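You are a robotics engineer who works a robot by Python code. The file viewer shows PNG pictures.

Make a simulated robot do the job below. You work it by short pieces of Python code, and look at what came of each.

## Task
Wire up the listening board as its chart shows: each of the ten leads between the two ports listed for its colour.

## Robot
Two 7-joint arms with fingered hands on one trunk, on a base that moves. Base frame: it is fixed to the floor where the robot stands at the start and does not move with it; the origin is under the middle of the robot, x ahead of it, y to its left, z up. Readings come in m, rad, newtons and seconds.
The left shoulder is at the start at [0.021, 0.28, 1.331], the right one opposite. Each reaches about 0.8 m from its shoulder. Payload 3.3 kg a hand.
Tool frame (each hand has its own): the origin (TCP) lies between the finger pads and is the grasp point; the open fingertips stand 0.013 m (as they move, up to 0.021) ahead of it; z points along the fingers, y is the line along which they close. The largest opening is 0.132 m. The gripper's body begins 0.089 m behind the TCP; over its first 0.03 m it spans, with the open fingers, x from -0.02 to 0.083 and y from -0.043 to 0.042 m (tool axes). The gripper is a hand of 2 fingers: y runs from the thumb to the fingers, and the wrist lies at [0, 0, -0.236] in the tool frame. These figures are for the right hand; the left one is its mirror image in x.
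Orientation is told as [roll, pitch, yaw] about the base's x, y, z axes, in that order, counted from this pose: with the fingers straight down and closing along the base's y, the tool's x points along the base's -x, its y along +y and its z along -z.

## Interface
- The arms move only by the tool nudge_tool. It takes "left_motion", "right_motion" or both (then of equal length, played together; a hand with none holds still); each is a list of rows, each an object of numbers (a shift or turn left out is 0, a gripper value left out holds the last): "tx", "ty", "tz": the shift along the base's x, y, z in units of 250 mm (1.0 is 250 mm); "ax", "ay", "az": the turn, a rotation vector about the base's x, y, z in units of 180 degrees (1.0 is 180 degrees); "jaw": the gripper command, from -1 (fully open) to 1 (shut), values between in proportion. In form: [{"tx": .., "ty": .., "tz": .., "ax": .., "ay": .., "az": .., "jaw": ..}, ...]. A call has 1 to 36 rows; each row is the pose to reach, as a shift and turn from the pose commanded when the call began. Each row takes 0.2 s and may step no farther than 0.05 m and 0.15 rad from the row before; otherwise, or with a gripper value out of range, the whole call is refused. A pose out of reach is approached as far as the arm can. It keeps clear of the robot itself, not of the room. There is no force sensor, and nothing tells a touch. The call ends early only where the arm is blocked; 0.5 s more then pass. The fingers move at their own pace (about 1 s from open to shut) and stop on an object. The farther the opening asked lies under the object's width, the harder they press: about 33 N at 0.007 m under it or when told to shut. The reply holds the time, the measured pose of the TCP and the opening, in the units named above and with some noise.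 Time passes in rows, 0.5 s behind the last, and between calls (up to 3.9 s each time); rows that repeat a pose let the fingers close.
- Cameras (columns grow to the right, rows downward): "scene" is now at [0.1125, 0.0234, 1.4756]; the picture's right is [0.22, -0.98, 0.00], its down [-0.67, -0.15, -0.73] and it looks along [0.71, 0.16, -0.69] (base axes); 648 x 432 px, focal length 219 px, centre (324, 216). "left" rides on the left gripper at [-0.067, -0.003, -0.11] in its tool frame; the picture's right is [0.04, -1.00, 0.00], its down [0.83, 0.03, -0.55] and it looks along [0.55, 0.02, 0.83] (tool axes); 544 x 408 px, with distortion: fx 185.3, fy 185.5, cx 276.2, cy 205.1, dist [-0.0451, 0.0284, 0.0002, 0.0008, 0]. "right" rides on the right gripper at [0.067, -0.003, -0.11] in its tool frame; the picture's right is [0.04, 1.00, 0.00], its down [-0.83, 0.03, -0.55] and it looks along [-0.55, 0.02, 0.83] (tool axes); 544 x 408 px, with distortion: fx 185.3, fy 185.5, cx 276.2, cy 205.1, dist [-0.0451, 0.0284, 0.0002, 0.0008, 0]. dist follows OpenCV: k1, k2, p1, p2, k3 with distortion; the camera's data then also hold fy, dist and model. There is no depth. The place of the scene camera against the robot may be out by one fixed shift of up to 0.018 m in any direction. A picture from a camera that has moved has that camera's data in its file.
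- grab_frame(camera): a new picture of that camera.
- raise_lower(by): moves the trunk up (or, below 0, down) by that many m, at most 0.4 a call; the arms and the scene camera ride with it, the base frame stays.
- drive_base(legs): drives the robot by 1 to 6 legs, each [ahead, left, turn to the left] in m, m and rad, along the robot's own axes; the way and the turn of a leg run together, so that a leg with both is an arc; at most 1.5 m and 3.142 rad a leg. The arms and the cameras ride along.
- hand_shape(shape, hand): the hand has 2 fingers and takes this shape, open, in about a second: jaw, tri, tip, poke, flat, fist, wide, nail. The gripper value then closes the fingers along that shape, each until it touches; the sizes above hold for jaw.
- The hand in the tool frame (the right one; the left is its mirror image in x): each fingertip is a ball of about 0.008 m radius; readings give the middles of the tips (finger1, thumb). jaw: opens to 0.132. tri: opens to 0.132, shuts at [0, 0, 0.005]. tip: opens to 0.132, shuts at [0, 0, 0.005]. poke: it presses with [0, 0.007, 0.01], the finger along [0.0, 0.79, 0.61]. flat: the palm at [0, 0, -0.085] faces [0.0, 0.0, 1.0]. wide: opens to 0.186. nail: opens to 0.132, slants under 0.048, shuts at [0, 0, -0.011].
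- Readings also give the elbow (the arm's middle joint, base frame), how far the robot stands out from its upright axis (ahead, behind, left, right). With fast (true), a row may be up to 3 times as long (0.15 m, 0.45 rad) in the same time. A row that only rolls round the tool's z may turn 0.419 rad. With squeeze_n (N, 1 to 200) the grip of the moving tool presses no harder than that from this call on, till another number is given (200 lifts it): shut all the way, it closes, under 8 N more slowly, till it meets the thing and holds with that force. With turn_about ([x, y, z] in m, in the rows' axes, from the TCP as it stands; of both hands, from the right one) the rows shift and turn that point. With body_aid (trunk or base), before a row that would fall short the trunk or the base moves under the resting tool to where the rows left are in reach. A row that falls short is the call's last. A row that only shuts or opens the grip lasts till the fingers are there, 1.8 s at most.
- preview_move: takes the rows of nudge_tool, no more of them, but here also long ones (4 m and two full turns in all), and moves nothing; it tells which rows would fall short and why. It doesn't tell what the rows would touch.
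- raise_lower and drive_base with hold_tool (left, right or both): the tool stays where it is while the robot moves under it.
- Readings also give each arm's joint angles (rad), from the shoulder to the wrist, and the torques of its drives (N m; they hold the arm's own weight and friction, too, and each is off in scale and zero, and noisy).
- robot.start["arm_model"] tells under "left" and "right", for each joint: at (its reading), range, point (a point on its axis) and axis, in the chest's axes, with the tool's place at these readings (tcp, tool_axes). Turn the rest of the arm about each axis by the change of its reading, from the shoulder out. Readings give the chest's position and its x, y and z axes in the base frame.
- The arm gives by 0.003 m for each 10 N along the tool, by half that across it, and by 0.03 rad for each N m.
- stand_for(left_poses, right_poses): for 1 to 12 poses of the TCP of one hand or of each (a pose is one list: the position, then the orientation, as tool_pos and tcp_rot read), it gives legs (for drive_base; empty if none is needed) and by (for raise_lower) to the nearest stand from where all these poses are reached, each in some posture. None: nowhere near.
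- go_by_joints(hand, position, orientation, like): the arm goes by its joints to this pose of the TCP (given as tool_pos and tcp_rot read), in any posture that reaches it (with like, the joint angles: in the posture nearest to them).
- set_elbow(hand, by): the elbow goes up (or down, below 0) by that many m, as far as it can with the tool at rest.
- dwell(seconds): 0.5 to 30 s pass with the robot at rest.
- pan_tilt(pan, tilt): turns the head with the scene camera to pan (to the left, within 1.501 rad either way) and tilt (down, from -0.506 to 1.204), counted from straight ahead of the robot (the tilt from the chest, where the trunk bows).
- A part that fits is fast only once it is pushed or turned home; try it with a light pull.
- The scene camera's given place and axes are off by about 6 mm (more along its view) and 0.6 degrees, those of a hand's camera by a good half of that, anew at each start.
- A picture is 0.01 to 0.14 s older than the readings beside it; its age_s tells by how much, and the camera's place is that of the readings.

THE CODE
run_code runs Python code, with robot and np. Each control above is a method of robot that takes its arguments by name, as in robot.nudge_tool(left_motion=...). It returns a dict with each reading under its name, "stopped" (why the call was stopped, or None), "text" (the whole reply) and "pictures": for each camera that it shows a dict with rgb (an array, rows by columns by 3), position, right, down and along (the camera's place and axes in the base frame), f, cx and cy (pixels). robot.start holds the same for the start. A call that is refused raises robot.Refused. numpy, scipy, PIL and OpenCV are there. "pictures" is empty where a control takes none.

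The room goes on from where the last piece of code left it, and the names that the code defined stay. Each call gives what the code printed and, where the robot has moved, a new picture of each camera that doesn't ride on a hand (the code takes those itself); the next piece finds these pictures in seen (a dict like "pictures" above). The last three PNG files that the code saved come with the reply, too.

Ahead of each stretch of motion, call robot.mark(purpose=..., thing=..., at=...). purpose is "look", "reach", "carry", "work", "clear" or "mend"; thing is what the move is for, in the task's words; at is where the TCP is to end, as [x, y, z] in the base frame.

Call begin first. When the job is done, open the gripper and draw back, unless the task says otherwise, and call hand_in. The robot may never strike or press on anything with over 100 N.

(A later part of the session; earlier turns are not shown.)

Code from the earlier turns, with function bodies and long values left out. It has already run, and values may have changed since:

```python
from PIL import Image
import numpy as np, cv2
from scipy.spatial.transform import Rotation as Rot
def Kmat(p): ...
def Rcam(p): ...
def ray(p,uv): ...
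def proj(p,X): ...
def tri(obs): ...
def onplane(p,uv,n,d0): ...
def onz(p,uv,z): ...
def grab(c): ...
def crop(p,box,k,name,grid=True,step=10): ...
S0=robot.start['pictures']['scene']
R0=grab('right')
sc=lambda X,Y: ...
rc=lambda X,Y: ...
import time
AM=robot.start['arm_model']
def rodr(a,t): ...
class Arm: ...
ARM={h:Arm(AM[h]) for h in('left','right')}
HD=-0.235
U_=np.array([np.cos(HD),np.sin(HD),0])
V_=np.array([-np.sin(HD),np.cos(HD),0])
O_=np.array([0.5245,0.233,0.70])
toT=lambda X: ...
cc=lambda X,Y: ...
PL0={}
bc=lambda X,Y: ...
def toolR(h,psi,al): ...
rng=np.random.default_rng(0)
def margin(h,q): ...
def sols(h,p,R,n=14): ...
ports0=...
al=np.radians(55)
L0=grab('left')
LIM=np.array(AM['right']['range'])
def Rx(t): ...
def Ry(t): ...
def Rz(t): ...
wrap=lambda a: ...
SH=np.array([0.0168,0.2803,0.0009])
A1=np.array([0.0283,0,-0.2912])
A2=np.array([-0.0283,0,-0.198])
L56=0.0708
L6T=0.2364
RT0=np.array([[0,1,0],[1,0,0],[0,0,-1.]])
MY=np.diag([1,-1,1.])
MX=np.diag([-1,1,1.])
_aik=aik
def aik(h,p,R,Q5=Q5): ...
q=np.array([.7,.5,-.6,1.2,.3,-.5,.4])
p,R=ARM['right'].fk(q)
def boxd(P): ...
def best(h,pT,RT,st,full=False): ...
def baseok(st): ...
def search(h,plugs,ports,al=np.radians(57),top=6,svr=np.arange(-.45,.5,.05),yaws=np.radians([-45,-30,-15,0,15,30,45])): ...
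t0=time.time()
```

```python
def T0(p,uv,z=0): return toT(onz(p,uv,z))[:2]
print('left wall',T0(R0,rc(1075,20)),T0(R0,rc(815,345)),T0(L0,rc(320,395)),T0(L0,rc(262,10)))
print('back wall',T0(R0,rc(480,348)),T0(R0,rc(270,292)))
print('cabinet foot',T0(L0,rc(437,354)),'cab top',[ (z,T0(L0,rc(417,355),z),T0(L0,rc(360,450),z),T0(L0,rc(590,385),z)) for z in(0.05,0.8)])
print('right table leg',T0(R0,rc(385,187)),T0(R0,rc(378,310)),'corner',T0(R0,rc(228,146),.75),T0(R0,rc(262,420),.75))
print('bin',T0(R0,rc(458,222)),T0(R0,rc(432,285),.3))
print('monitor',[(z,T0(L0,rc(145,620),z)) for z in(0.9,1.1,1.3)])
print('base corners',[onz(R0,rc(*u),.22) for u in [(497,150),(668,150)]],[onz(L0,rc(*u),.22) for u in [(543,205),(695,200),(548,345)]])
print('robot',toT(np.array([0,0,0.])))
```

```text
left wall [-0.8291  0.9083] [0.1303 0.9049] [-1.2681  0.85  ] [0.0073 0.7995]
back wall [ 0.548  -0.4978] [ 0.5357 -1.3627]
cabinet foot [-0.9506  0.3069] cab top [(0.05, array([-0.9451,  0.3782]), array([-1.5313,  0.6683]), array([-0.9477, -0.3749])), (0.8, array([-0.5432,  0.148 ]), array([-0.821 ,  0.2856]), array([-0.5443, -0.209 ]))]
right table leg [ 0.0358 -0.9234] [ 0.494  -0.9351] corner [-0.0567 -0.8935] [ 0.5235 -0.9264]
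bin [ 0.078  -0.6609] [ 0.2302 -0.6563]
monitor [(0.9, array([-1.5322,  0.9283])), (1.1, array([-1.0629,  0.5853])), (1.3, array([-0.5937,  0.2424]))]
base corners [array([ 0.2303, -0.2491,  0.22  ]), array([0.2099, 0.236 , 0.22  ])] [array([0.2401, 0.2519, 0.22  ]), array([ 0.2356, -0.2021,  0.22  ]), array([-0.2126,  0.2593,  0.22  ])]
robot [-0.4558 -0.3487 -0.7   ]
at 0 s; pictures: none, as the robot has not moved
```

```python
def fromT(t): return O_+t[0]*U_+t[1]*V_+np.array([0,0,t[2]])
def legto(cur,x,y,hd):
    th=wrap(hd-cur[2]);d=Rz(cur[2])[:2,:2].T@(np.array([x,y])-cur[:2])
    if abs(th)>1e-4:
        V=np.array([[np.sin(th),-(1-np.cos(th))],[1-np.cos(th),np.sin(th)]])/th;d=np.linalg.solve(V,d)
    return [float(d[0]),float(d[1]),float(th)]
def show(r,keys=('clock','stopped','robot x, y, heading','chest position')):
    print({k:r.get(k) for k in keys})
tgt=fromT([-0.28,-0.2,0]);hd=HD-0.75
leg=legto(np.array(robot.start['robot x, y, heading']),tgt[0],tgt[1],hd);print(tgt,hd,leg)
robot.mark(purpose='reach',thing='green lead',at=[float(v) for v in fromT([0.31,-0.28,0.01])])
r=robot.drive_base(legs=[leg]);show(r)
PA=[grab(c) for c in('scene','left','right')]
r=robot.raise_lower(by=-0.15);show(r)
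r=robot.pan_tilt(pan=1.1,tilt=0.7);show(r)
print(r['text'])
LAST=r
```

```text
[0.2056 0.1037 0.7   ] -0.985 [0.14077699786747444, 0.19444577899302984, -0.984]
{'clock': 2.9, 'stopped': None, 'robot x, y, heading': [0.2075, 0.1045, -0.967], 'chest position': [0.2091, 0.1007, 1.3313]}
{'clock': 5.3, 'stopped': None, 'robot x, y, heading': [0.2072, 0.1046, -0.965], 'chest position': [0.2118, 0.0957, 1.1818]}
{'clock': 6.9, 'stopped': None, 'robot x, y, heading': [0.2072, 0.1046, -0.965], 'chest position': [0.2119, 0.0957, 1.1817]}
clock: 6.9
left_tool_pos: [0.5401, 0.0043, 1.2087]
left_tcp_rot: [-0.007, 0.022, -0.971]
left_finger_gap: 0.1319
left_shape: jaw
left_fingertips: [[0.0011, 0.0738, 0.0049], [-0.0006, -0.0758, 0.0045]]
left_joint angles: [2.96, 0.34, -2.14, 1.792, -1.456, 1.227, -2.023]
left_joint torques: [6.2, -0.05, 2.02, -3.49, 0.06, -0.01, 0.05]
left_elbow: [0.5555, 0.2215, 1.4548]
right_tool_pos: [0.3268, -0.2234, 1.2336]
right_tcp_rot: [-0.001, 0.002, -0.967]
right_finger_gap: 0.1316
right_shape: jaw
right_fingertips: [[-0.0003, 0.0749, 0.0055], [0.0007, -0.074, 0.0058]]
right_joint angles: [2.901, -0.227, -2.417, 1.229, -1.089, 1.553, 1.234]
right_joint torques: [10.68, 8.79, -0.18, -3.02, 0.03, 0.16, -0.11]
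right_elbow: [0.1115, -0.1104, 1.4483]
trunk travel left (down, up): [-0.462, 0.298]
robot x, y, heading: [0.2072, 0.1046, -0.965]
stands out: [0.381, 0.296, 0.423, 0.341]
chest position: [0.2119, 0.0957, 1.1817]
chest axes: [[0.5656, -0.8241, -0.0316], [0.8245, 0.5659, -0.0009], [0.0186, -0.0255, 0.9995]]
head pan, tilt: [1.1, 0.7]
at 7 s; pictures: scene
```

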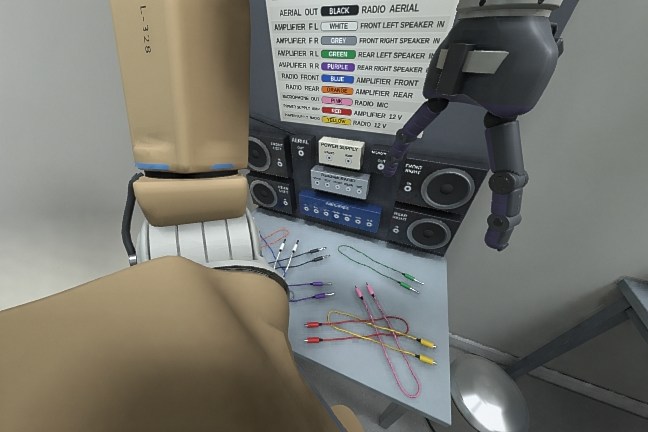

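```python
def grabavg(c,n=6):
    ps=[grab(c) for i in range(n)];p=dict(ps[0]);p['rgb']=np.mean([q['rgb'].astype(float) for q in ps],0)
    for k in('position','right','down','along'):p[k]=np.mean([q[k] for q in ps],0)
    p['pstd']=np.std([q['position'] for q in ps],0)
    return p
S1=grabavg('scene',10);print({k:v for k,v in S1.items() if k!='rgb'})
crop(S1,(265,0,460,135),6,'a.png',False)
crop(S1,(260,130,420,245),8,'b.png')
crop(S1,(255,220,455,410),6,'c.png')
```

```text
{'position': array([0.3212, 0.0982, 1.3321]), 'right': array([ 0.1297, -0.9916, -0.0018]), 'down': array([-0.6407, -0.0824, -0.7634]), 'along': array([ 0.7568,  0.1002, -0.646 ]), 'f': 219.0, 'cx': 324.0, 'cy': 216.0, 'age_s': 0.035, 'pstd': array([0., 0., 0.])}
at 7 s; pictures: a.png, b.png, c.png
```

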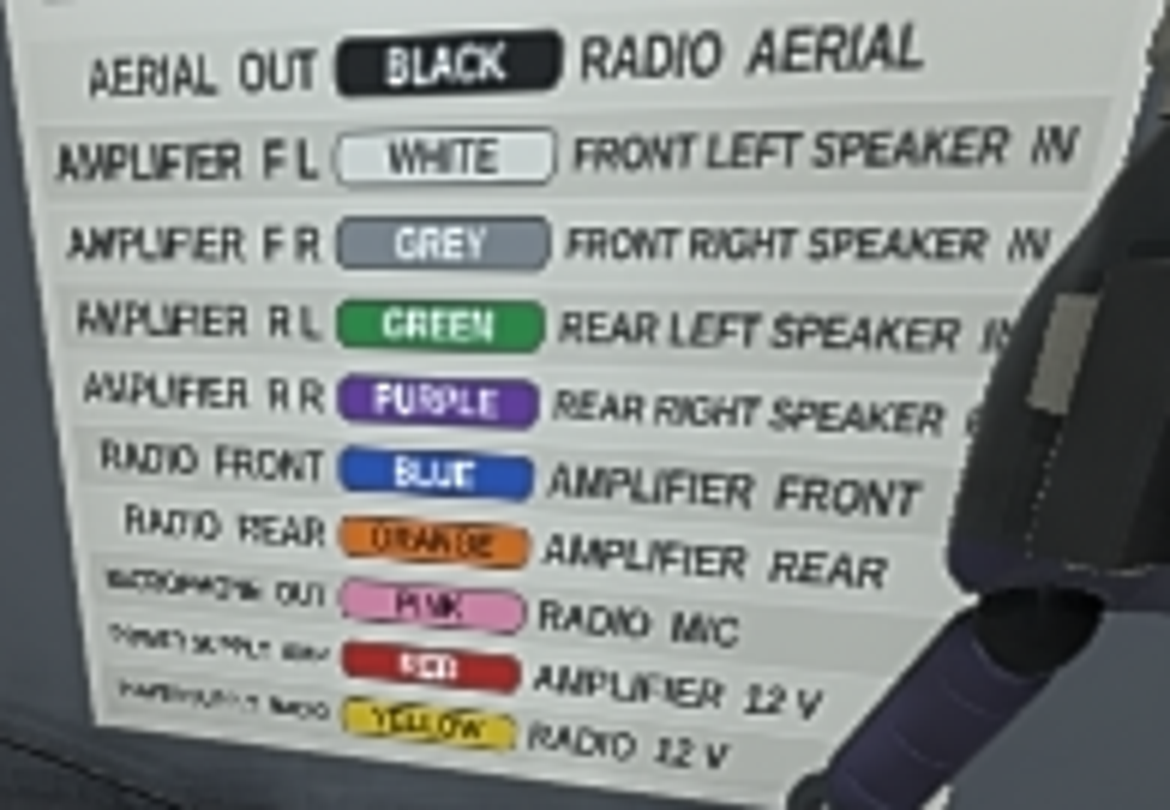

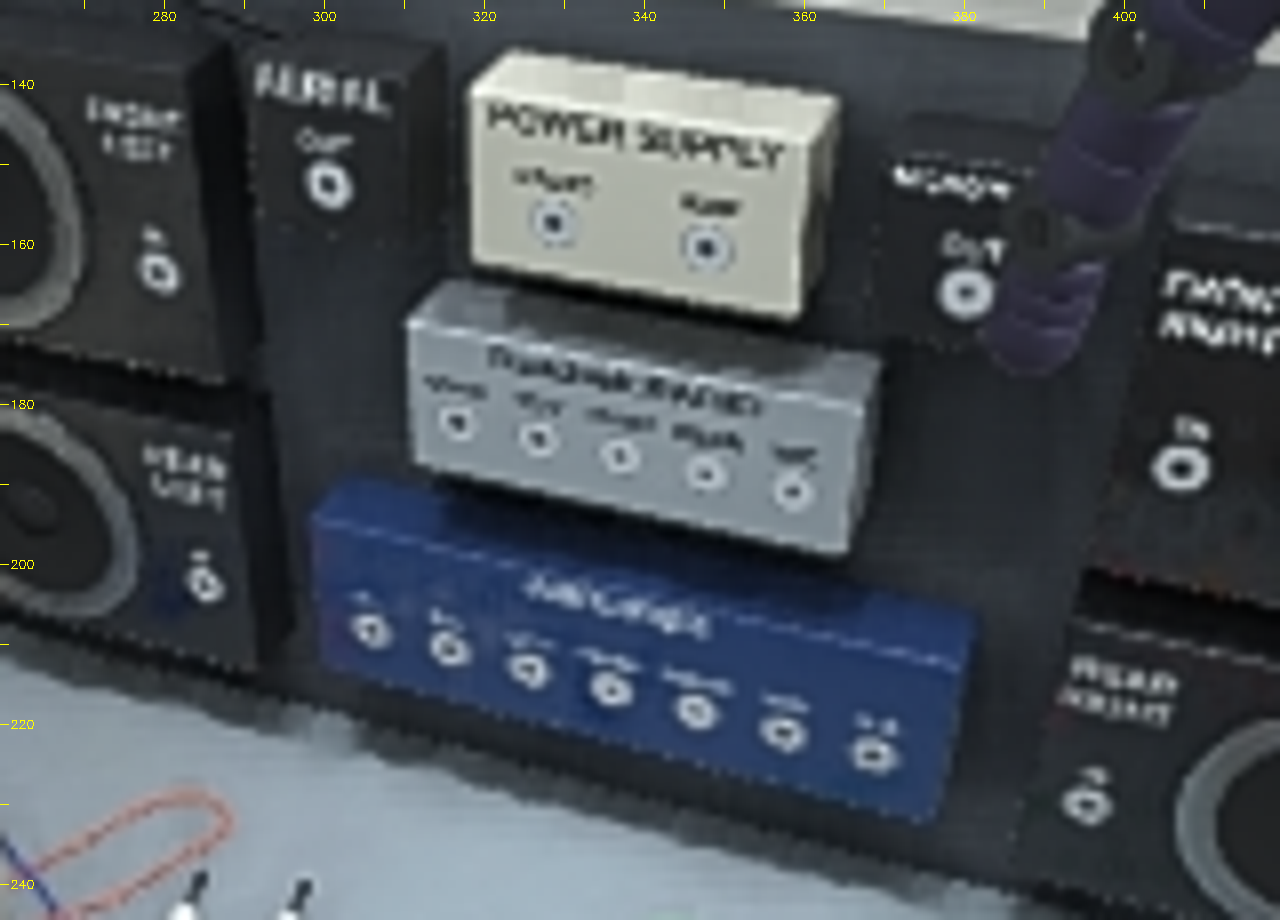

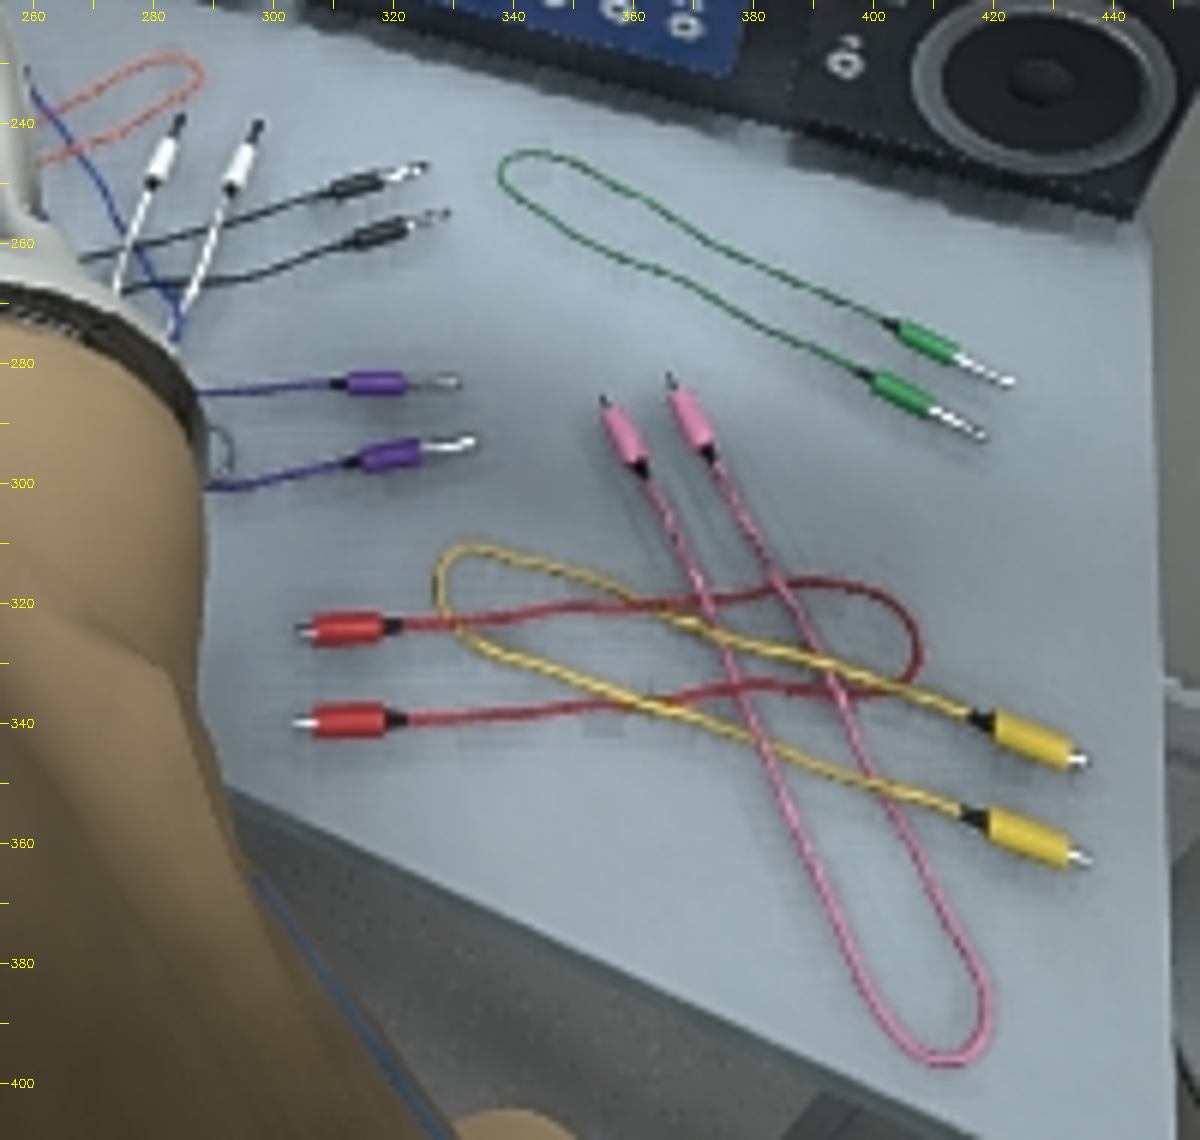

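```python
b1=lambda X,Y:np.array([260+X/8-.5,130+Y/8-.5]); c1=lambda X,Y:np.array([255+X/6-.5,220+Y/6-.5])
po0={'FL':(240,192),'RL':(258,398),'aer':(350,142),'psR':(490,176),'psA':(585,198),'mic':(743,236),'FR':(875,352),'RR':(823,571),'r1':(428,300),'r2':(478,312),'r3':(529,324),'r4':(582,340),'r5':(636,355),'a1':(366,436),'a2':(416,449),'a3':(467,464),'a4':(521,480),'a5':(575,497),'a6':(631,515),'a7':(688,533)}
po1={'FL':(158,272),'RL':(204,583),'aer':(328,184),'psR':(553,222),'psA':(706,247),'mic':(966,293),'FR':(1181,468),'RR':(1087,804),'r1':(457,422),'r2':(538,438),'r3':(620,455),'r4':(706,473),'r5':(793,491),'a1':(371,629),'a2':(449,648),'a3':(529,668),'a4':(612,689),'a5':(697,710),'a6':(784,733),'a7':(873,755)}
PW={}
for k in po0:
    X,e=tri([(S0,bc(*po0[k])),(S1,b1(*po1[k]))]);PW[k]=X;print(k,toT(X),np.round(e,1))
for k,a,b in [('green',(1116,360),(927,343)),('green2',(1085,399),(901,395)),('yel',(1133,646),(1032,742)),('yel2',(1115,708),(1029,837)),('red',(600,529),(348,629)),('red2',(598,591),(348,721)),('pur',(642,358),(376,384)),('blk',(641,202),(356,186))]:
    X,e=tri([(S0,cc(*a)),(S1,c1(*b))]);print(k,toT(X),np.round(e,1))
def stand(r):
    C=np.array(r['chest position']);A=np.array(r['chest axes']).T;U,_,V=np.linalg.svd(A);return C,U@V
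def pose(r,h):
    rpy=r[h+'_tcp_rot'];R=Rot.from_euler('xyz',rpy).as_matrix()@np.diag([-1,1,-1.]);return np.array(r[h+'_tool_pos']),R
def rpy(R): return [float(v) for v in Rot.from_matrix(R@np.diag([-1,1,-1.])).as_euler('xyz')]
C,A=stand(LAST);p,R=pose(LAST,'left');pf,Rf=ARM['left'].fk(np.array(LAST['left_joint angles']))
print(p,C+A@pf,'\n',R,'\n',A@Rf)
def bestW(h,p,R,r=None,n=1):
    C,A=stand(r or LAST);Q,E=aik(h,A.T@(p-C),A.T@R)
    if not len(Q):return None
    m=np.minimum(Q-LIM[:,0],LIM[:,1]-Q).min(1);i=np.argsort(-m)[:n]
    return [(round(m[j],2),Q[j].round(2),toT(C+A@E[j]).round(2)) for j in i]
AL=np.radians(57)
for nm,t,psi in [('look',(0.33,0.015,0.17),0),('look2',(0.33,-0.12,0.12),-0.5),('green',(0.31,-0.28,0.01),-1.78),('a2',(0.42,0.1,0.08),0),('RL',(0.42,0.23,0.08),0)]:
    print(nm,bestW('left',fromT(t),toolR('left',HD+psi,AL)))
```

```text
FL [0.3506 0.163  0.3276] [0.2 0.3]
RL [0.5348 0.2842 0.0215] [0.2 0.2]
aer [0.397  0.1127 0.3504] [0.2 0.3]
psR [0.4098 0.0267 0.343 ] [0.3 0.4]
psA [ 0.4185 -0.0301  0.3384] [0.4 0.5]
mic [ 0.4189 -0.1255  0.3373] [0.3 0.4]
FR [ 0.419  -0.2112  0.2844] [0.1 0.1]
RR [ 0.4192 -0.2121  0.117 ] [0. 0.]
r1 [0.4516 0.0862 0.2193] [0.3 0.4]
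r2 [0.4381 0.0431 0.2291] [0.2 0.2]
r3 [0.4304 0.0039 0.2348] [0. 0.]
r4 [ 0.4211 -0.0357  0.2402] [0.1 0.2]
r5 [ 0.4182 -0.0723  0.2419] [0.1 0.2]
a1 [0.4991 0.1612 0.0474] [0.1 0.2]
a2 [0.4495 0.0935 0.0913] [0.1 0.1]
a3 [0.4306 0.0443 0.1076] [0. 0.]
a4 [0.4289 0.0024 0.1088] [0. 0.]
a5 [ 0.4243 -0.0395  0.1124] [0. 0.]
a6 [ 0.4245 -0.0801  0.1111] [0. 0.]
a7 [ 0.4254 -0.1202  0.1098] [0. 0.]
green [ 0.3225 -0.2874  0.0188] [0. 0.]
green2 [ 0.2872 -0.2778  0.0149] [0. 0.]
yel [ 0.1276 -0.3433  0.0268] [0. 0.]
yel2 [ 0.0908 -0.3435  0.0241] [0.  0.1]
red [ 0.0706 -0.0534  0.019 ] [0.1 0.1]
red2 [ 0.0365 -0.0688  0.0152] [0.3 0.5]
pur [ 0.1983 -0.0152  0.0099] [0.2 0.3]
blk [0.327  0.0507 0.0047] [0.3 0.4]
[0.5401 0.0043 1.2087] [0.5383 0.0047 1.2114] 
 [[-0.5643  0.8253 -0.0182]
 [ 0.8253  0.5646  0.0142]
 [ 0.022  -0.007  -0.9997]] 
 [[-0.5638  0.8258 -0.0146]
 [ 0.8257  0.564   0.0126]
 [ 0.0186 -0.0049 -0.9998]]
look [(np.float64(0.31), array([ 1.73,  0.05,  1.91,  2.21,  1.15, -0.67,  1.69]), array([ 0.17, -0.17,  0.51]))]
look2 [(np.float64(0.48), array([ 0.32,  1.31, -0.53,  2.03, -0.95, -0.69,  0.52]), array([0.15, 0.16, 0.4 ]))]
green [(np.float64(0.85), array([ 1.15,  0.77, -1.71,  0.97, -0.6 ,  0.4 , -0.75]), array([ 0.2 , -0.01,  0.38]))]
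a2 [(np.float64(0.93), array([ 0.39,  1.61, -1.09,  1.59, -0.4 , -0.35,  0.66]), array([0.14, 0.2 , 0.47]))]
RL [(np.float64(0.87), array([ 0.51,  1.69, -1.54,  1.3 , -0.05,  0.02,  0.63]), array([0.12, 0.21, 0.49]))]
at 7 s; pictures: none, as the robot has not moved
```

```python
def simpath(h,q0,q1,r=None,n=11):
    C,A=stand(r or LAST)
    for s in np.linspace(0,1,n):
        p,R,Ps,_=ARM[h].fk(np.array(q0)*(1-s)+np.array(q1)*s,True)
        print(round(s,1),'tcp',toT(C+A@p).round(2),'wr',toT(C+A@Ps[5]).round(2),'el',toT(C+A@Ps[3]).round(2),'chest',p.round(2),Ps[5].round(2))
for t,psi,al in [((0.30,0.08,0.14),0,52),((0.30,0.1,0.16),-0.1,55),((0.31,0.02,0.12),0,52)]:
    b=bestW('left',fromT(t),toolR('left',HD+psi,np.radians(al)),n=3);print(t,b)
b=bestW('left',fromT((0.30,0.08,0.14)),toolR('left',HD,np.radians(52)))
simpath('left',LAST['left_joint angles'],b[0][1])
```

```text
(0.3, 0.08, 0.14) [(np.float64(0.27), array([-0.83,  0.81,  0.91,  2.25, -1.15, -0.85,  0.45]), array([-0.02,  0.24,  0.35])), (np.float64(0.27), array([ 1.88,  0.58,  2.17,  2.25,  1.15, -0.85,  1.03]), array([ 0.22, -0.03,  0.53])), (np.float64(0.27), array([ 1.03, -0.02,  2.17,  2.25, -1.15, -1.68, -2.11]), array([ 0.12, -0.15,  0.31]))]
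(0.3, 0.1, 0.16) [(np.float64(0.3), array([ 2.05,  0.68,  2.01,  2.21,  1.15, -0.61,  0.88]), array([0.21, 0.01, 0.56])), (np.float64(0.3), array([ 2.06,  2.26, -2.02,  2.21, -1.1 , -0.6 ,  0.42]), array([-0.02,  0.27,  0.4 ])), (np.float64(0.3), array([ 2.1 ,  0.69,  2.02,  2.21,  1.1 , -0.6 ,  0.87]), array([0.21, 0.02, 0.57]))]
(0.31, 0.02, 0.12) [(np.float64(0.3), array([-0.59,  0.98,  0.53,  2.21, -1.15, -1.01,  0.68]), array([0.04, 0.22, 0.35])), (np.float64(0.3), array([ 1.5 ,  0.03,  2.03,  2.21,  1.15, -1.01,  1.74]), array([ 0.16, -0.18,  0.44])), (np.float64(0.3), array([-0.04,  0.08,  0.5 ,  2.21,  1.15, -1.51, -2.47]), array([-0.04,  0.02,  0.19]))]
0.0 tcp [ 0.07 -0.22  0.51] wr [ 0.07 -0.22  0.75] el [ 0.03 -0.    0.76] chest [0.26 0.22 0.04] [0.26 0.22 0.27]
0.1 tcp [ 0.05 -0.27  0.44] wr [ 0.08 -0.27  0.68] el [ 0.1  -0.06  0.71] chest [ 0.28  0.17 -0.03] [0.3  0.18 0.21]
0.2 tcp [ 0.01 -0.31  0.39] wr [ 0.08 -0.3   0.62] el [ 0.16 -0.09  0.64] chest [ 0.28  0.11 -0.08] [0.32 0.17 0.15]
0.3 tcp [-0.03 -0.35  0.37] wr [ 0.09 -0.3   0.57] el [ 0.2  -0.1   0.55] chest [ 0.28  0.06 -0.1 ] [0.33 0.17 0.1 ]
0.4 tcp [-0.03 -0.39  0.36] wr [ 0.12 -0.29  0.52] el [ 0.21 -0.09  0.46] chest [ 0.3   0.03 -0.11] [0.34 0.2  0.05]
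0.5 tcp [ 0.   -0.41  0.35] wr [ 0.14 -0.26  0.47] el [ 0.19 -0.06  0.37] chest [ 0.35  0.03 -0.12] [ 0.35  0.24 -0.  ]
0.6 tcp [ 0.08 -0.41  0.31] wr [ 0.17 -0.21  0.41] el [ 0.16 -0.    0.31] chest [ 0.4   0.08 -0.16] [ 0.33  0.29 -0.06]
0.7 tcp [ 0.16 -0.35  0.24] wr [ 0.18 -0.14  0.35] el [0.12 0.06 0.27] chest [ 0.43  0.18 -0.23] [ 0.3   0.35 -0.12]
0.8 tcp [ 0.24 -0.24  0.17] wr [ 0.18 -0.06  0.32] el [0.06 0.13 0.27] chest [ 0.41  0.32 -0.3 ] [ 0.25  0.41 -0.16]
0.9 tcp [ 0.28 -0.08  0.12] wr [0.17 0.01 0.31] el [0.02 0.2  0.29] chest [ 0.34  0.46 -0.35] [ 0.18  0.46 -0.17]
1.0 tcp [0.3  0.08 0.14] wr [0.15 0.08 0.33] el [-0.02  0.24  0.35] chest [ 0.24  0.6  -0.33] [ 0.13  0.5  -0.15]
at 7 s; pictures: none, as the robot has not moved
```

```python
QN=np.array([0.5,1.4,-1.1,1.7,-0.5,-0.3,0.4])
def nearW(h,p,R,qn,r=None):
    C,A=stand(r or LAST);Q,E=aik(h,A.T@(p-C),A.T@R,np.linspace(-1.45,1.45,291))
    if not len(Q):return None
    m=np.minimum(Q-LIM[:,0],LIM[:,1]-Q)
    cost=((Q-qn)**2).sum(1)+10*(np.maximum(0.45-m,0)**2).sum(1);j=np.argmin(cost)
    return Q[j],m[j].min(),toT(C+A@E[j])
for t,psi,al in [((0.31,0.06,0.12),0,52),((0.31,0.12,0.13),0,52),((0.31,0.12,0.13),-0.15,55)]:
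    print(t,nearW('left',fromT(t),toolR('left',HD+psi,np.radians(al)),QN))
tl=fromT((0.31,0.12,0.13));Rl=toolR('left',HD-0.15,np.radians(55));ql=nearW('left',tl,Rl,QN)[0]
simpath('left',LAST['left_joint angles'],ql)
```

```text
(0.31, 0.06, 0.12) (array([ 0.4499,  1.8082, -1.34  ,  2.2107, -0.19  , -0.8224,  0.7585]), np.float64(0.3025283362607878), array([0.1141, 0.2128, 0.5223]))
(0.31, 0.12, 0.13) (array([ 0.4894,  1.9495, -1.5655,  2.1526,  0.07  , -0.6288,  0.6044]), np.float64(0.3606537456706298), array([0.09  , 0.2232, 0.5546]))
(0.31, 0.12, 0.13) (array([ 0.5214,  1.986 , -1.5885,  2.0932,  0.06  , -0.4294,  0.4817]), np.float64(0.4200709185824967), array([0.0822, 0.226 , 0.5621]))
0.0 tcp [ 0.07 -0.22  0.51] wr [ 0.07 -0.22  0.75] el [ 0.03 -0.    0.76] chest [0.26 0.22 0.04] [0.26 0.22 0.27]
0.1 tcp [ 0.09 -0.25  0.46] wr [ 0.13 -0.23  0.69] el [ 0.1  -0.01  0.72] chest [ 0.3   0.21 -0.02] [0.31 0.25 0.22]
0.2 tcp [ 0.11 -0.28  0.4 ] wr [ 0.18 -0.24  0.62] el [ 0.16 -0.    0.66] chest [ 0.33  0.2  -0.07] [0.35 0.28 0.15]
0.3 tcp [ 0.12 -0.3   0.34] wr [ 0.22 -0.22  0.55] el [0.19 0.02 0.6 ] chest [ 0.36  0.2  -0.13] [0.37 0.31 0.08]
0.4 tcp [ 0.14 -0.31  0.29] wr [ 0.24 -0.19  0.47] el [0.21 0.05 0.54] chest [ 0.38  0.2  -0.18] [0.37 0.35 0.  ]
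0.5 tcp [ 0.16 -0.3   0.24] wr [ 0.25 -0.15  0.41] el [0.2  0.09 0.49] chest [ 0.39  0.22 -0.23] [ 0.35  0.39 -0.07]
0.6 tcp [ 0.2  -0.26  0.19] wr [ 0.24 -0.1   0.35] el [0.18 0.13 0.47] chest [ 0.4   0.27 -0.28] [ 0.31  0.43 -0.12]
0.7 tcp [ 0.23 -0.2   0.14] wr [ 0.23 -0.04  0.31] el [0.15 0.17 0.46] chest [ 0.38  0.35 -0.33] [ 0.26  0.46 -0.16]
0.8 tcp [ 0.27 -0.1   0.11] wr [0.21 0.03 0.3 ] el [0.12 0.21 0.48] chest [ 0.34  0.44 -0.36] [ 0.21  0.5  -0.18]
0.9 tcp [0.29 0.01 0.1 ] wr [0.19 0.09 0.3 ] el [0.1  0.23 0.51] chest [ 0.29  0.54 -0.37] [ 0.15  0.53 -0.18]
1.0 tcp [0.31 0.12 0.13] wr [0.18 0.14 0.32] el [0.08 0.23 0.56] chest [ 0.23  0.63 -0.34] [ 0.11  0.56 -0.15]
at 7 s; pictures: none, as the robot has not moved
```

```python
fl=lambda v:[float(x) for x in v]
robot.mark(purpose='look',thing='port labels of the listening board',at=fl(tl))
r=robot.go_by_joints(hand='left',position=fl(tl),orientation=rpy(Rl),like=fl(ql));LAST=r
print(r['text'])
V1=grabavg('left');print({k:v for k,v in V1.items() if k!='rgb'})
def save(p,name,k=2,rot=True):
    im=Image.fromarray(np.clip(p['rgb'],0,255).astype(np.uint8));im=im.resize((im.width*k,im.height*k),Image.BICUBIC)
    (im.rotate(180) if rot else im).save(name)
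save(V1,'a.png',3)
```

```text
clock: 11.7
left_tool_pos: [0.8533, 0.2775, 0.8284]
left_tcp_rot: [0.002, 0.611, 2.757]
left_finger_gap: 0.1319
left_shape: jaw
left_fingertips: [[0.0011, 0.0738, 0.0049], [0.0007, -0.0736, 0.0053]]
left_joint angles: [0.52, 2.002, -1.588, 2.107, 0.061, -0.426, 0.48]
left_joint torques: [0.84, 11.14, 3.16, 0.27, 0.73, -0.32, 0.02]
left_elbow: [0.6538, 0.4341, 1.2641]
right_tool_pos: [0.3265, -0.2213, 1.2338]
right_tcp_rot: [-0.001, 0.002, -0.967]
right_finger_gap: 0.1316
right_shape: jaw
right_fingertips: [[-0.0003, 0.0749, 0.0055], [0.0007, -0.074, 0.0058]]
right_joint angles: [2.906, -0.227, -2.433, 1.227, -1.063, 1.564, 1.246]
right_joint torques: [10.56, 8.81, -0.16, -3.08, 0.03, 0.16, -0.09]
right_elbow: [0.113, -0.1093, 1.4454]
trunk travel left (down, up): [-0.462, 0.298]
robot x, y, heading: [0.2072, 0.1046, -0.965]
stands out: [0.381, 0.296, 0.712, 0.34]
chest position: [0.2121, 0.0979, 1.1806]
chest axes: [[0.5656, -0.8241, -0.0315], [0.8245, 0.5659, -0.0026], [0.0199, -0.0245, 0.9995]]
head pan, tilt: [1.1, 0.7]
{'position': array([0.7456, 0.324 , 0.8805]), 'right': array([0.4087, 0.9125, 0.0217]), 'down': array([ 0.3255, -0.168 ,  0.9305]), 'along': array([ 0.8527, -0.3733, -0.3656]), 'f': 185.3, 'cx': 276.2, 'cy': 205.1, 'fy': 185.5, 'dist': array([-0.0451,  0.0284,  0.0002,  0.0008,  0.    ]), 'model': 'radial', 'age_s': 0.045, 'pstd': array([0., 0., 0.])}
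at 12 s; pictures: scene, a.png
```

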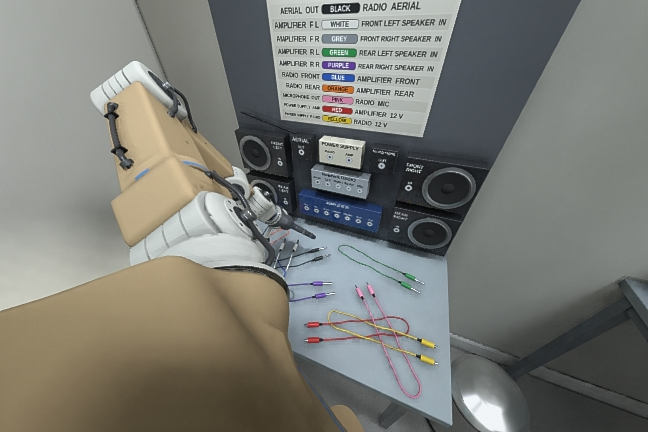

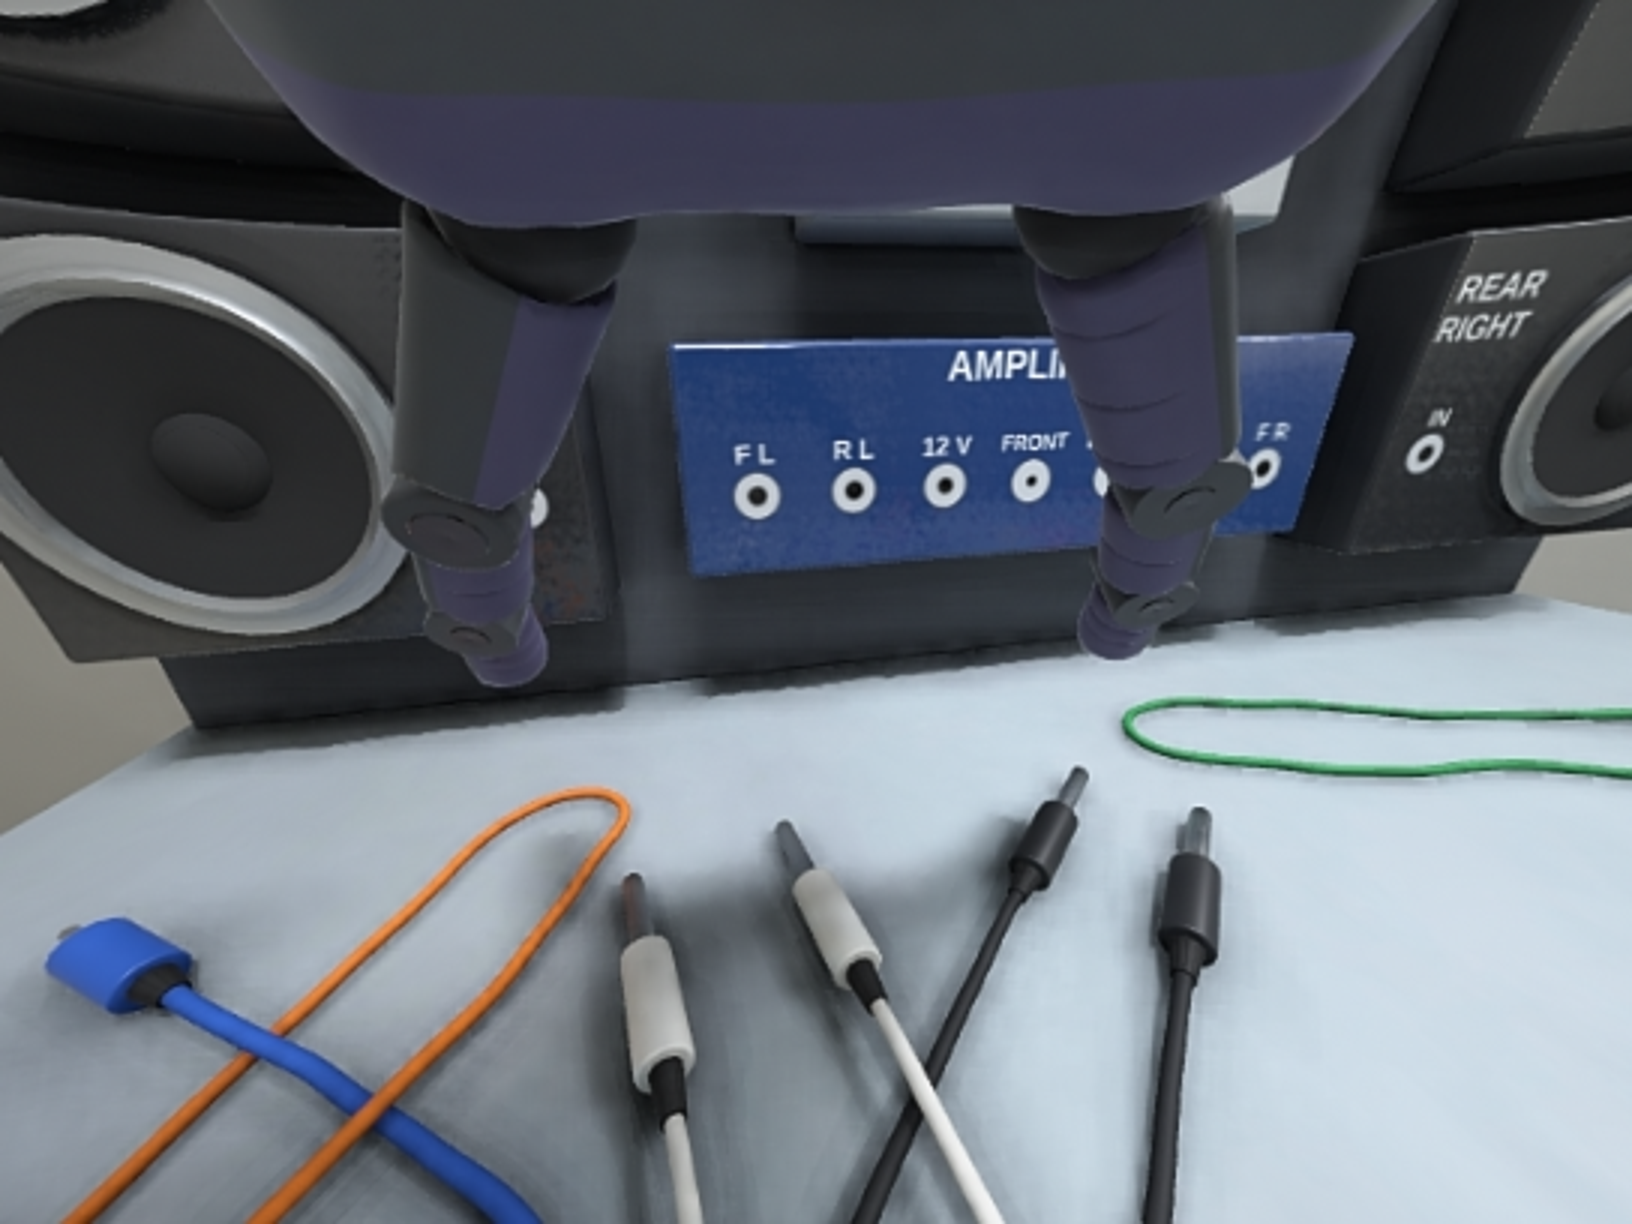

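```python
from scipy.spatial.transform import Slerp
from scipy.ndimage import gaussian_filter1d
CMD={'left':[tl.copy(),Rl.copy(),-1.0]}
print(tl,pose(LAST,'left')[0],Rot.from_matrix(pose(LAST,'left')[1]@Rl.T).as_rotvec())
J=lambda gap:float(np.clip(1-gap/0.066,-1,1))
def mkrows(h,wps,v=0.04,w=0.13,blend=0.6,ease=True):
    p0,R0_,j0=CMD[h];P=[p0];Rs=[R0_];Js=[j0];T=[0.]
    for wp in wps:
        p,R,j=wp[:3];vv=wp[3] if len(wp)>3 else v
        p=P[-1] if p is None else np.array(p,float);R=Rs[-1] if R is None else R;j=Js[-1] if j is None else j
        dt=max(np.linalg.norm(p-P[-1])/vv,np.linalg.norm(Rot.from_matrix(R@Rs[-1].T).as_rotvec())/w,abs(j-Js[-1])/0.45,0.05)
        P.append(p);Rs.append(R);Js.append(j);T.append(T[-1]+dt)
    T=np.array(T);ts=np.linspace(0,T[-1],max(int(T[-1]*20),3))
    Pd=np.stack([np.interp(ts,T,np.array(P)[:,i]) for i in range(3)],1);Jd=np.interp(ts,T,Js)
    Qd=Slerp(T,Rot.from_matrix(np.array(Rs)))(ts).as_quat()
    for i in range(1,len(Qd)):
        if Qd[i]@Qd[i-1]<0:Qd[i]*=-1
    D=np.c_[Pd,Qd,Jd];dt=ts[1]-ts[0]
    pad=int(1.5*blend/dt) if ease and T[-1]>1.5 else 0
    if pad:
        D=np.r_[np.repeat(D[:1],pad,0),D,np.repeat(D[-1:],pad,0)];De=D[-1].copy();D=gaussian_filter1d(D,blend/dt,axis=0,mode='nearest');D[-1]=De
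    n=int(np.ceil((len(D)-1)*dt-1e-6));n=max(n,1)
    idx=np.linspace(0,len(D)-1,n+1)[1:]
    S=np.stack([np.interp(idx,np.arange(len(D)),D[:,i]) for i in range(8)],1)
    return [(s[:3],Rot.from_quat(s[3:7]).as_matrix(),float(np.clip(s[7],-1,1))) for s in S]
def torows(h,seq):
    p0,R0_,_=CMD[h];rows=[]
    for p,R,j in seq:
        d=(p-p0)/0.25;a=Rot.from_matrix(R@R0_.T).as_rotvec()/np.pi
        rows.append(dict(tx=float(d[0]),ty=float(d[1]),tz=float(d[2]),ax=float(a[0]),ay=float(a[1]),az=float(a[2]),jaw=float(j)))
    return rows
def preview(h,wps,**k):
    seq=mkrows(h,wps,**k)
    if len(seq)>36: seq=[seq[int(i)] for i in np.linspace(0,len(seq)-1,36)]
    r=robot.preview_move(**{h+'_motion':torows(h,seq)});return r
def run(h,seq,verbose=True,**kw):
    global LAST
    for i in range(0,len(seq),36):
        part=seq[i:i+36]
        r=robot.nudge_tool(**{h+'_motion':torows(h,part)},**kw);LAST=r
        CMD[h]=[part[-1][0].copy(),part[-1][1].copy(),part[-1][2]]
        p,R=pose(r,h);e=p-CMD[h][0];er=Rot.from_matrix(R@CMD[h][1].T).as_rotvec()
        if verbose: print(f"t={r['clock']} rows={len(part)} T={toT(p)} err(mm)={np.round([e@U_*1e3,e@V_*1e3,e[2]*1e3],1)} rot={np.round(er,3)} gap={r[h+'_finger_gap']} q={r[h+'_joint angles']}")
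        if r['stopped']:
            print('STOPPED',r['stopped']);print(r['text'][:600]);CMD[h][0]=p;CMD[h][1]=R;return r
    return r
def move(h,wps,v=0.04,w=0.13,blend=0.6,ease=True,**kw): return run(h,mkrows(h,wps,v,w,blend,ease),**kw)
TR=lambda h,psi,al=57:toolR(h,HD+np.radians(psi),np.radians(al))
wp=[(fromT((0.33,-0.11,0.12)),TR('left',-25,55),J(0.026))]
r=preview('left',wp+[(fromT((0.31,-0.27,0.06)),TR('left',-102),None)]);print(r['text'])
```

```text
[0.8539 0.2775 0.83  ] [0.8533 0.2775 0.8284] [-0.0016  0.0005 -0.0007]
every row is in reach
left fingertips at the last pose, as now bent (base frame): [[0.695, -0.072, 0.756], [0.829, -0.136, 0.756]]
at 12 s; pictures: scene
```

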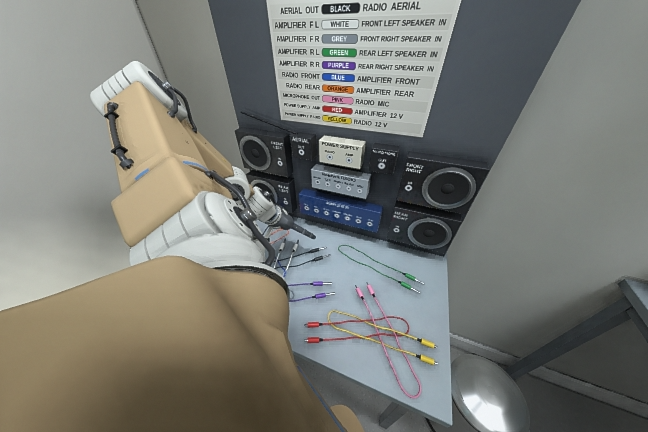

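```python
robot.mark(purpose='reach',thing='green lead',at=fl(fromT((0.31,-0.28,0.01))))
r=move('left',[(fromT((0.33,-0.11,0.12)),TR('left',-25,55),J(0.026))])
print(r['left_fingertips'],r['chest position'])
V2=grabavg('left');save(V2,'a.png',3)
```

```text
t=13.8 rows=8 T=[ 0.331  -0.1101  0.1204] err(mm)=[ 1.  -0.1  0.4] rot=[ 0.002  0.002 -0.002] gap=0.0269 q=[0.691, 1.431, -1.049, 2.096, -0.787, -0.719, 0.639]
[[-0.0005, 0.0167, 0.0043], [0.0004, -0.0233, 0.0044]] [0.2127, 0.0969, 1.1793]
at 14 s; pictures: scene, a.png
```

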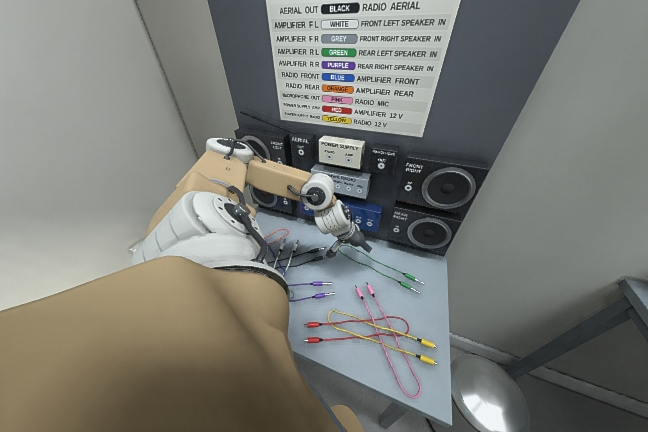

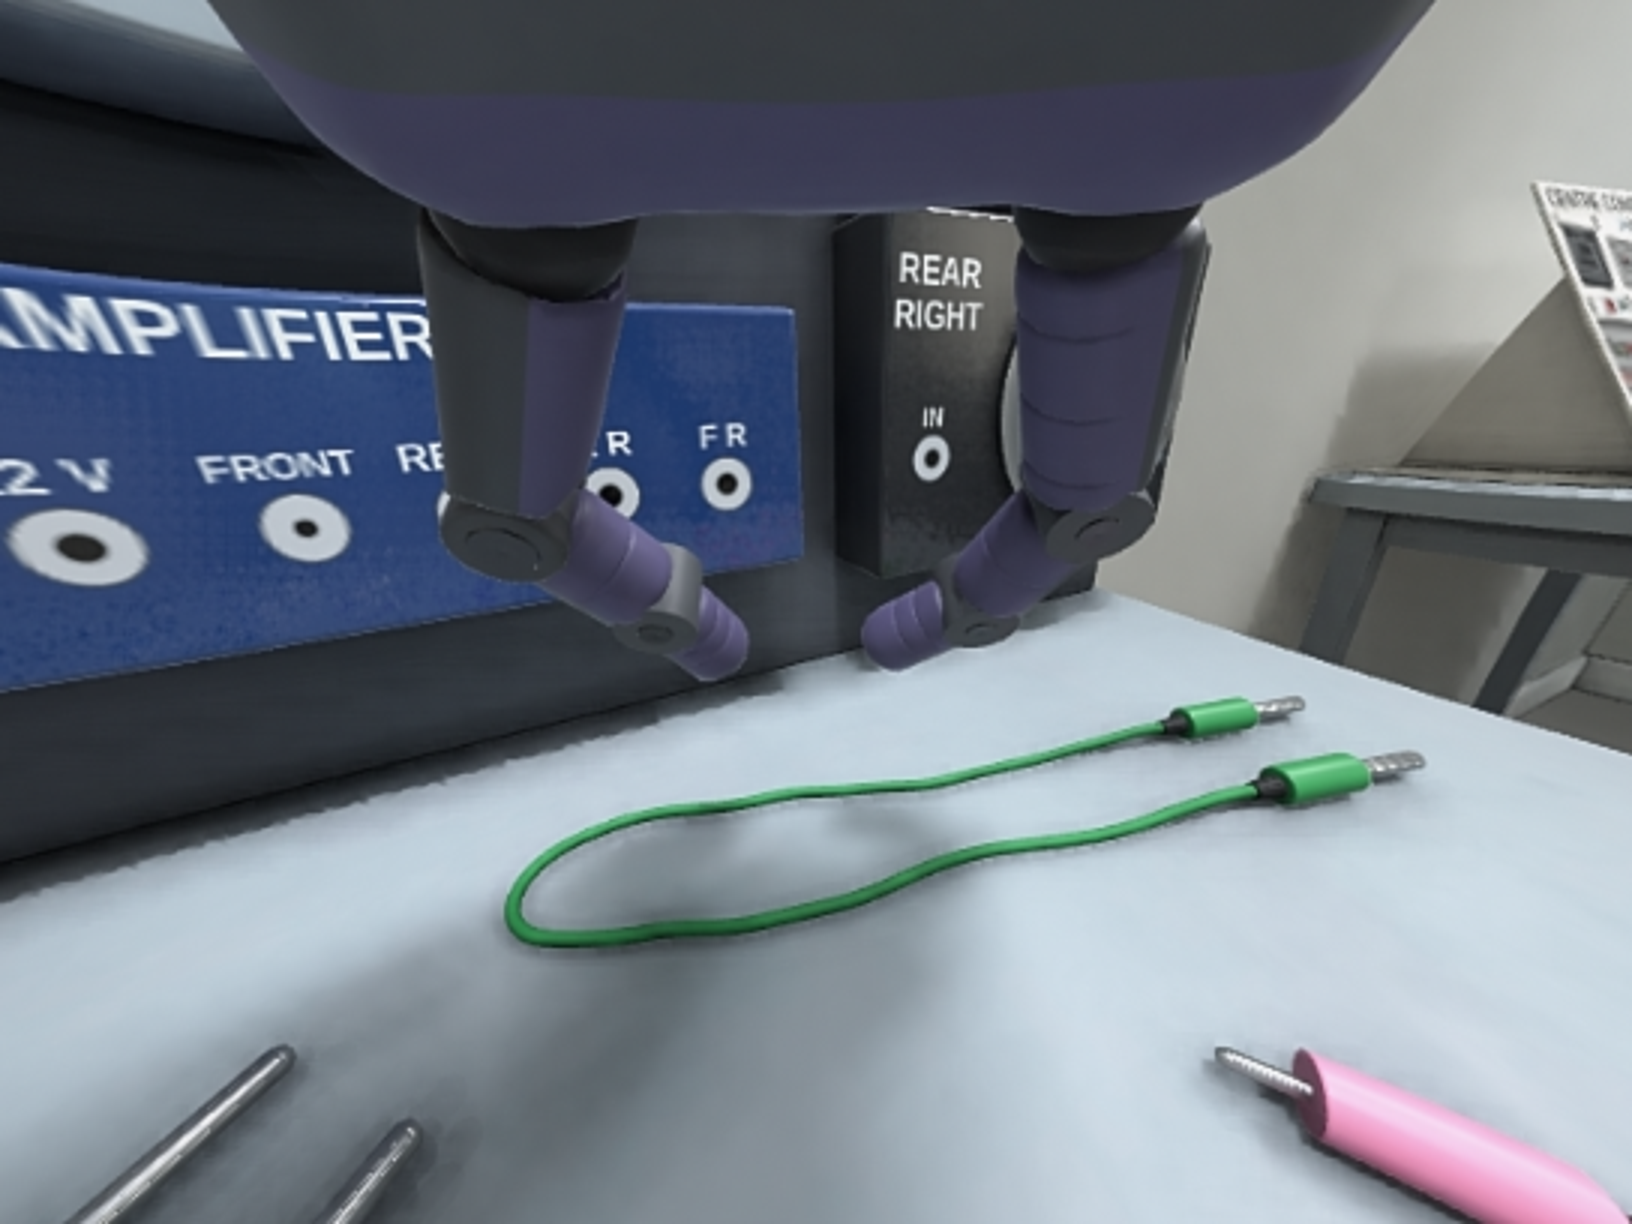

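```python
un=lambda X,Y,k=3:np.array([544-X/k-.5,408-Y/k-.5])   # from the turned, enlarged picture
def holec(p,uv,rad=3.0):
    g=p['rgb'].mean(2);uv=np.array(uv,float)
    for it in range(5):
        x0,y0=np.round(uv).astype(int);n=int(rad+2);ys,xs=np.mgrid[y0-n:y0+n+1,x0-n:x0+n+1];G=g[ys,xs]
        m=np.clip(rad+.5-np.hypot(xs-uv[0],ys-uv[1]),0,1);hi=np.percentile(G[m>0],85);lo=G[m>0].min()
        w=np.clip((hi-0.15*(hi-lo))-G,0,None)*m;uv=np.array([(w*xs).sum(),(w*ys).sum()])/w.sum()
    return uv
O1={'a1':holec(V1,un(757,496),4.5),'a2':holec(V1,un(853,490),4.5),'a3':holec(V1,un(945,485),4.2),'a4':holec(V1,un(1031,480),4),'a7':holec(V1,un(1263,467),3),'RR':holec(V1,un(1425,454),3)}
O2={'a3':holec(V2,un(82,547),10),'a4':holec(V2,un(305,528),7),'a6':holec(V2,un(611,495),5),'a7':holec(V2,un(727,484),5),'RR':holec(V2,un(931,458),4)}
for k in('a3','a4','a7','RR'):
    X,e=tri([(V1,O1[k]),(V2,O2[k])]);print(k,toT(X),np.round(e,1),'scene px err',proj(S1,X)-b1(*po1[k]))
for k,a,b in [('blacktip1',(1080,773),(283,1056)),('blacktip2',(1200,814),(408,1134)),('amp BR',(1293,529),(802,560)),('amp TR',(1353,334),(793,308)),('table BR',(1514,594),(1093,590))]:
    X,e=tri([(V1,un(*a)),(V2,un(*b))]);print(k,toT(X),np.round(e,1))
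for k,a,b in [('green tip1',(1014,381),(1304,703)),('green tip2',(986,436),(1424,760)),('green1',(927,343),(1217,717)),('green2',(901,395),(1320,777)),('pinktip',(669,374),(1218,1054))]:
    X,e=tri([(S1,c1(*a)),(V2,un(*b))]);print(k,toT(X),np.round(e,1))
p,R=pose(LAST,'left')
print('cam in tool',R.T@(V2['position']-p),R.T@Rcam(V2))
for t in LAST['left_fingertips']: print(t,(np.array([544,408])-proj(V2,p+R@np.array(t))-.5)*3)
```

```text
a3 [0.4163 0.0368 0.1414] [0.1 0.2] scene px err [ 0.5566 -4.3616]
a4 [ 0.4154 -0.0031  0.1416] [0.1 0.1] scene px err [ 0.5918 -4.4283]
a7 [ 0.4124 -0.122   0.1426] [0.1 0.1] scene px err [ 0.9216 -4.5592]
RR [ 0.41   -0.2101  0.1453] [0.1 0.1] scene px err [ 0.8298 -4.5584]
blacktip1 [0.3415 0.0088 0.0452] [0.4 0.8]
blacktip2 [ 0.3131 -0.0163  0.0455] [0.4 0.8]
amp BR [ 0.4123 -0.1504  0.1112] [0.3 0.4]
amp TR [ 0.4137 -0.1499  0.1988] [0.1 0.1]
table BR [ 0.4479 -0.3865  0.0436] [0.3 0.2]
green tip1 [ 0.3015 -0.3269  0.0456] [2.1 6.1]
green tip2 [ 0.2641 -0.3157  0.0461] [2.3 9. ]
green1 [ 0.3108 -0.2836  0.0458] [2.5 7.5]
green2 [ 0.2746 -0.2748  0.0454] [ 2.6 10. ]
pinktip [ 0.2476 -0.1637  0.0376] [ 2.  14.9]
cam in tool [-0.0665 -0.0033 -0.1108] [[ 0.0385  0.8322  0.5531]
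 [-0.9993  0.0321  0.0213]
 [-0.     -0.5536  0.8328]]
[-0.0005, 0.0167, 0.0043] [874.72   641.0605]
[0.0004, -0.0233, 0.0044] [707.2423 643.5999]
at 14 s; pictures: none, as the robot has not moved
```

```python
a4=tri([(V1,O1['a4']),(V2,O2['a4'])])[0]
HD=-0.2595;U_=np.array([np.cos(HD),np.sin(HD),0]);V_=np.array([-np.sin(HD),np.cos(HD),0]);O_=np.array([a4[0],a4[1],0.739]);print(O_)
RB=np.array([U_,V_,[0,0,1]]).T
g1=toT(onz(V2,un(1217,717),0.7455));g1t=toT(onz(V2,un(1302,703),0.7455));g1b=toT(onz(V2,un(1165,727),0.7455))
psi=np.degrees(np.arctan2(*(g1t-g1b)[[1,0]]));print(g1,g1t,g1b,psi)
GZ=0.005
def tcp_for(G,R,back=0.0): return fromT(G)-R[:,2]*(GZ+back)
Rg=TR('left',psi,57)
robot.mark(purpose='reach',thing='green lead',at=fl(tcp_for(g1,Rg)))
r=move('left',[(tcp_for(g1,Rg,0.04),Rg,None)])
print(r['left_fingertips'])
V3=grabavg('left');save(V3,'a.png',3)
```

```text
[0.9277 0.1332 0.739 ]
[-0.0877 -0.2923  0.0065] [-0.0978 -0.3347  0.0065] [-0.0824 -0.2668  0.0065] -102.81315416012056
t=17.5 rows=13 T=[-0.0817 -0.2696  0.0452] err(mm)=[ 0.6 -1.2  1. ] rot=[-0.001  0.003  0.005] gap=0.027 q=[1.129, 0.86, -1.236, 1.025, -1.068, 0.248, -0.99]
[[0.0003, 0.0207, 0.0042], [-0.0006, -0.021, 0.0039]]
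at 18 s; pictures: scene, a.png
```

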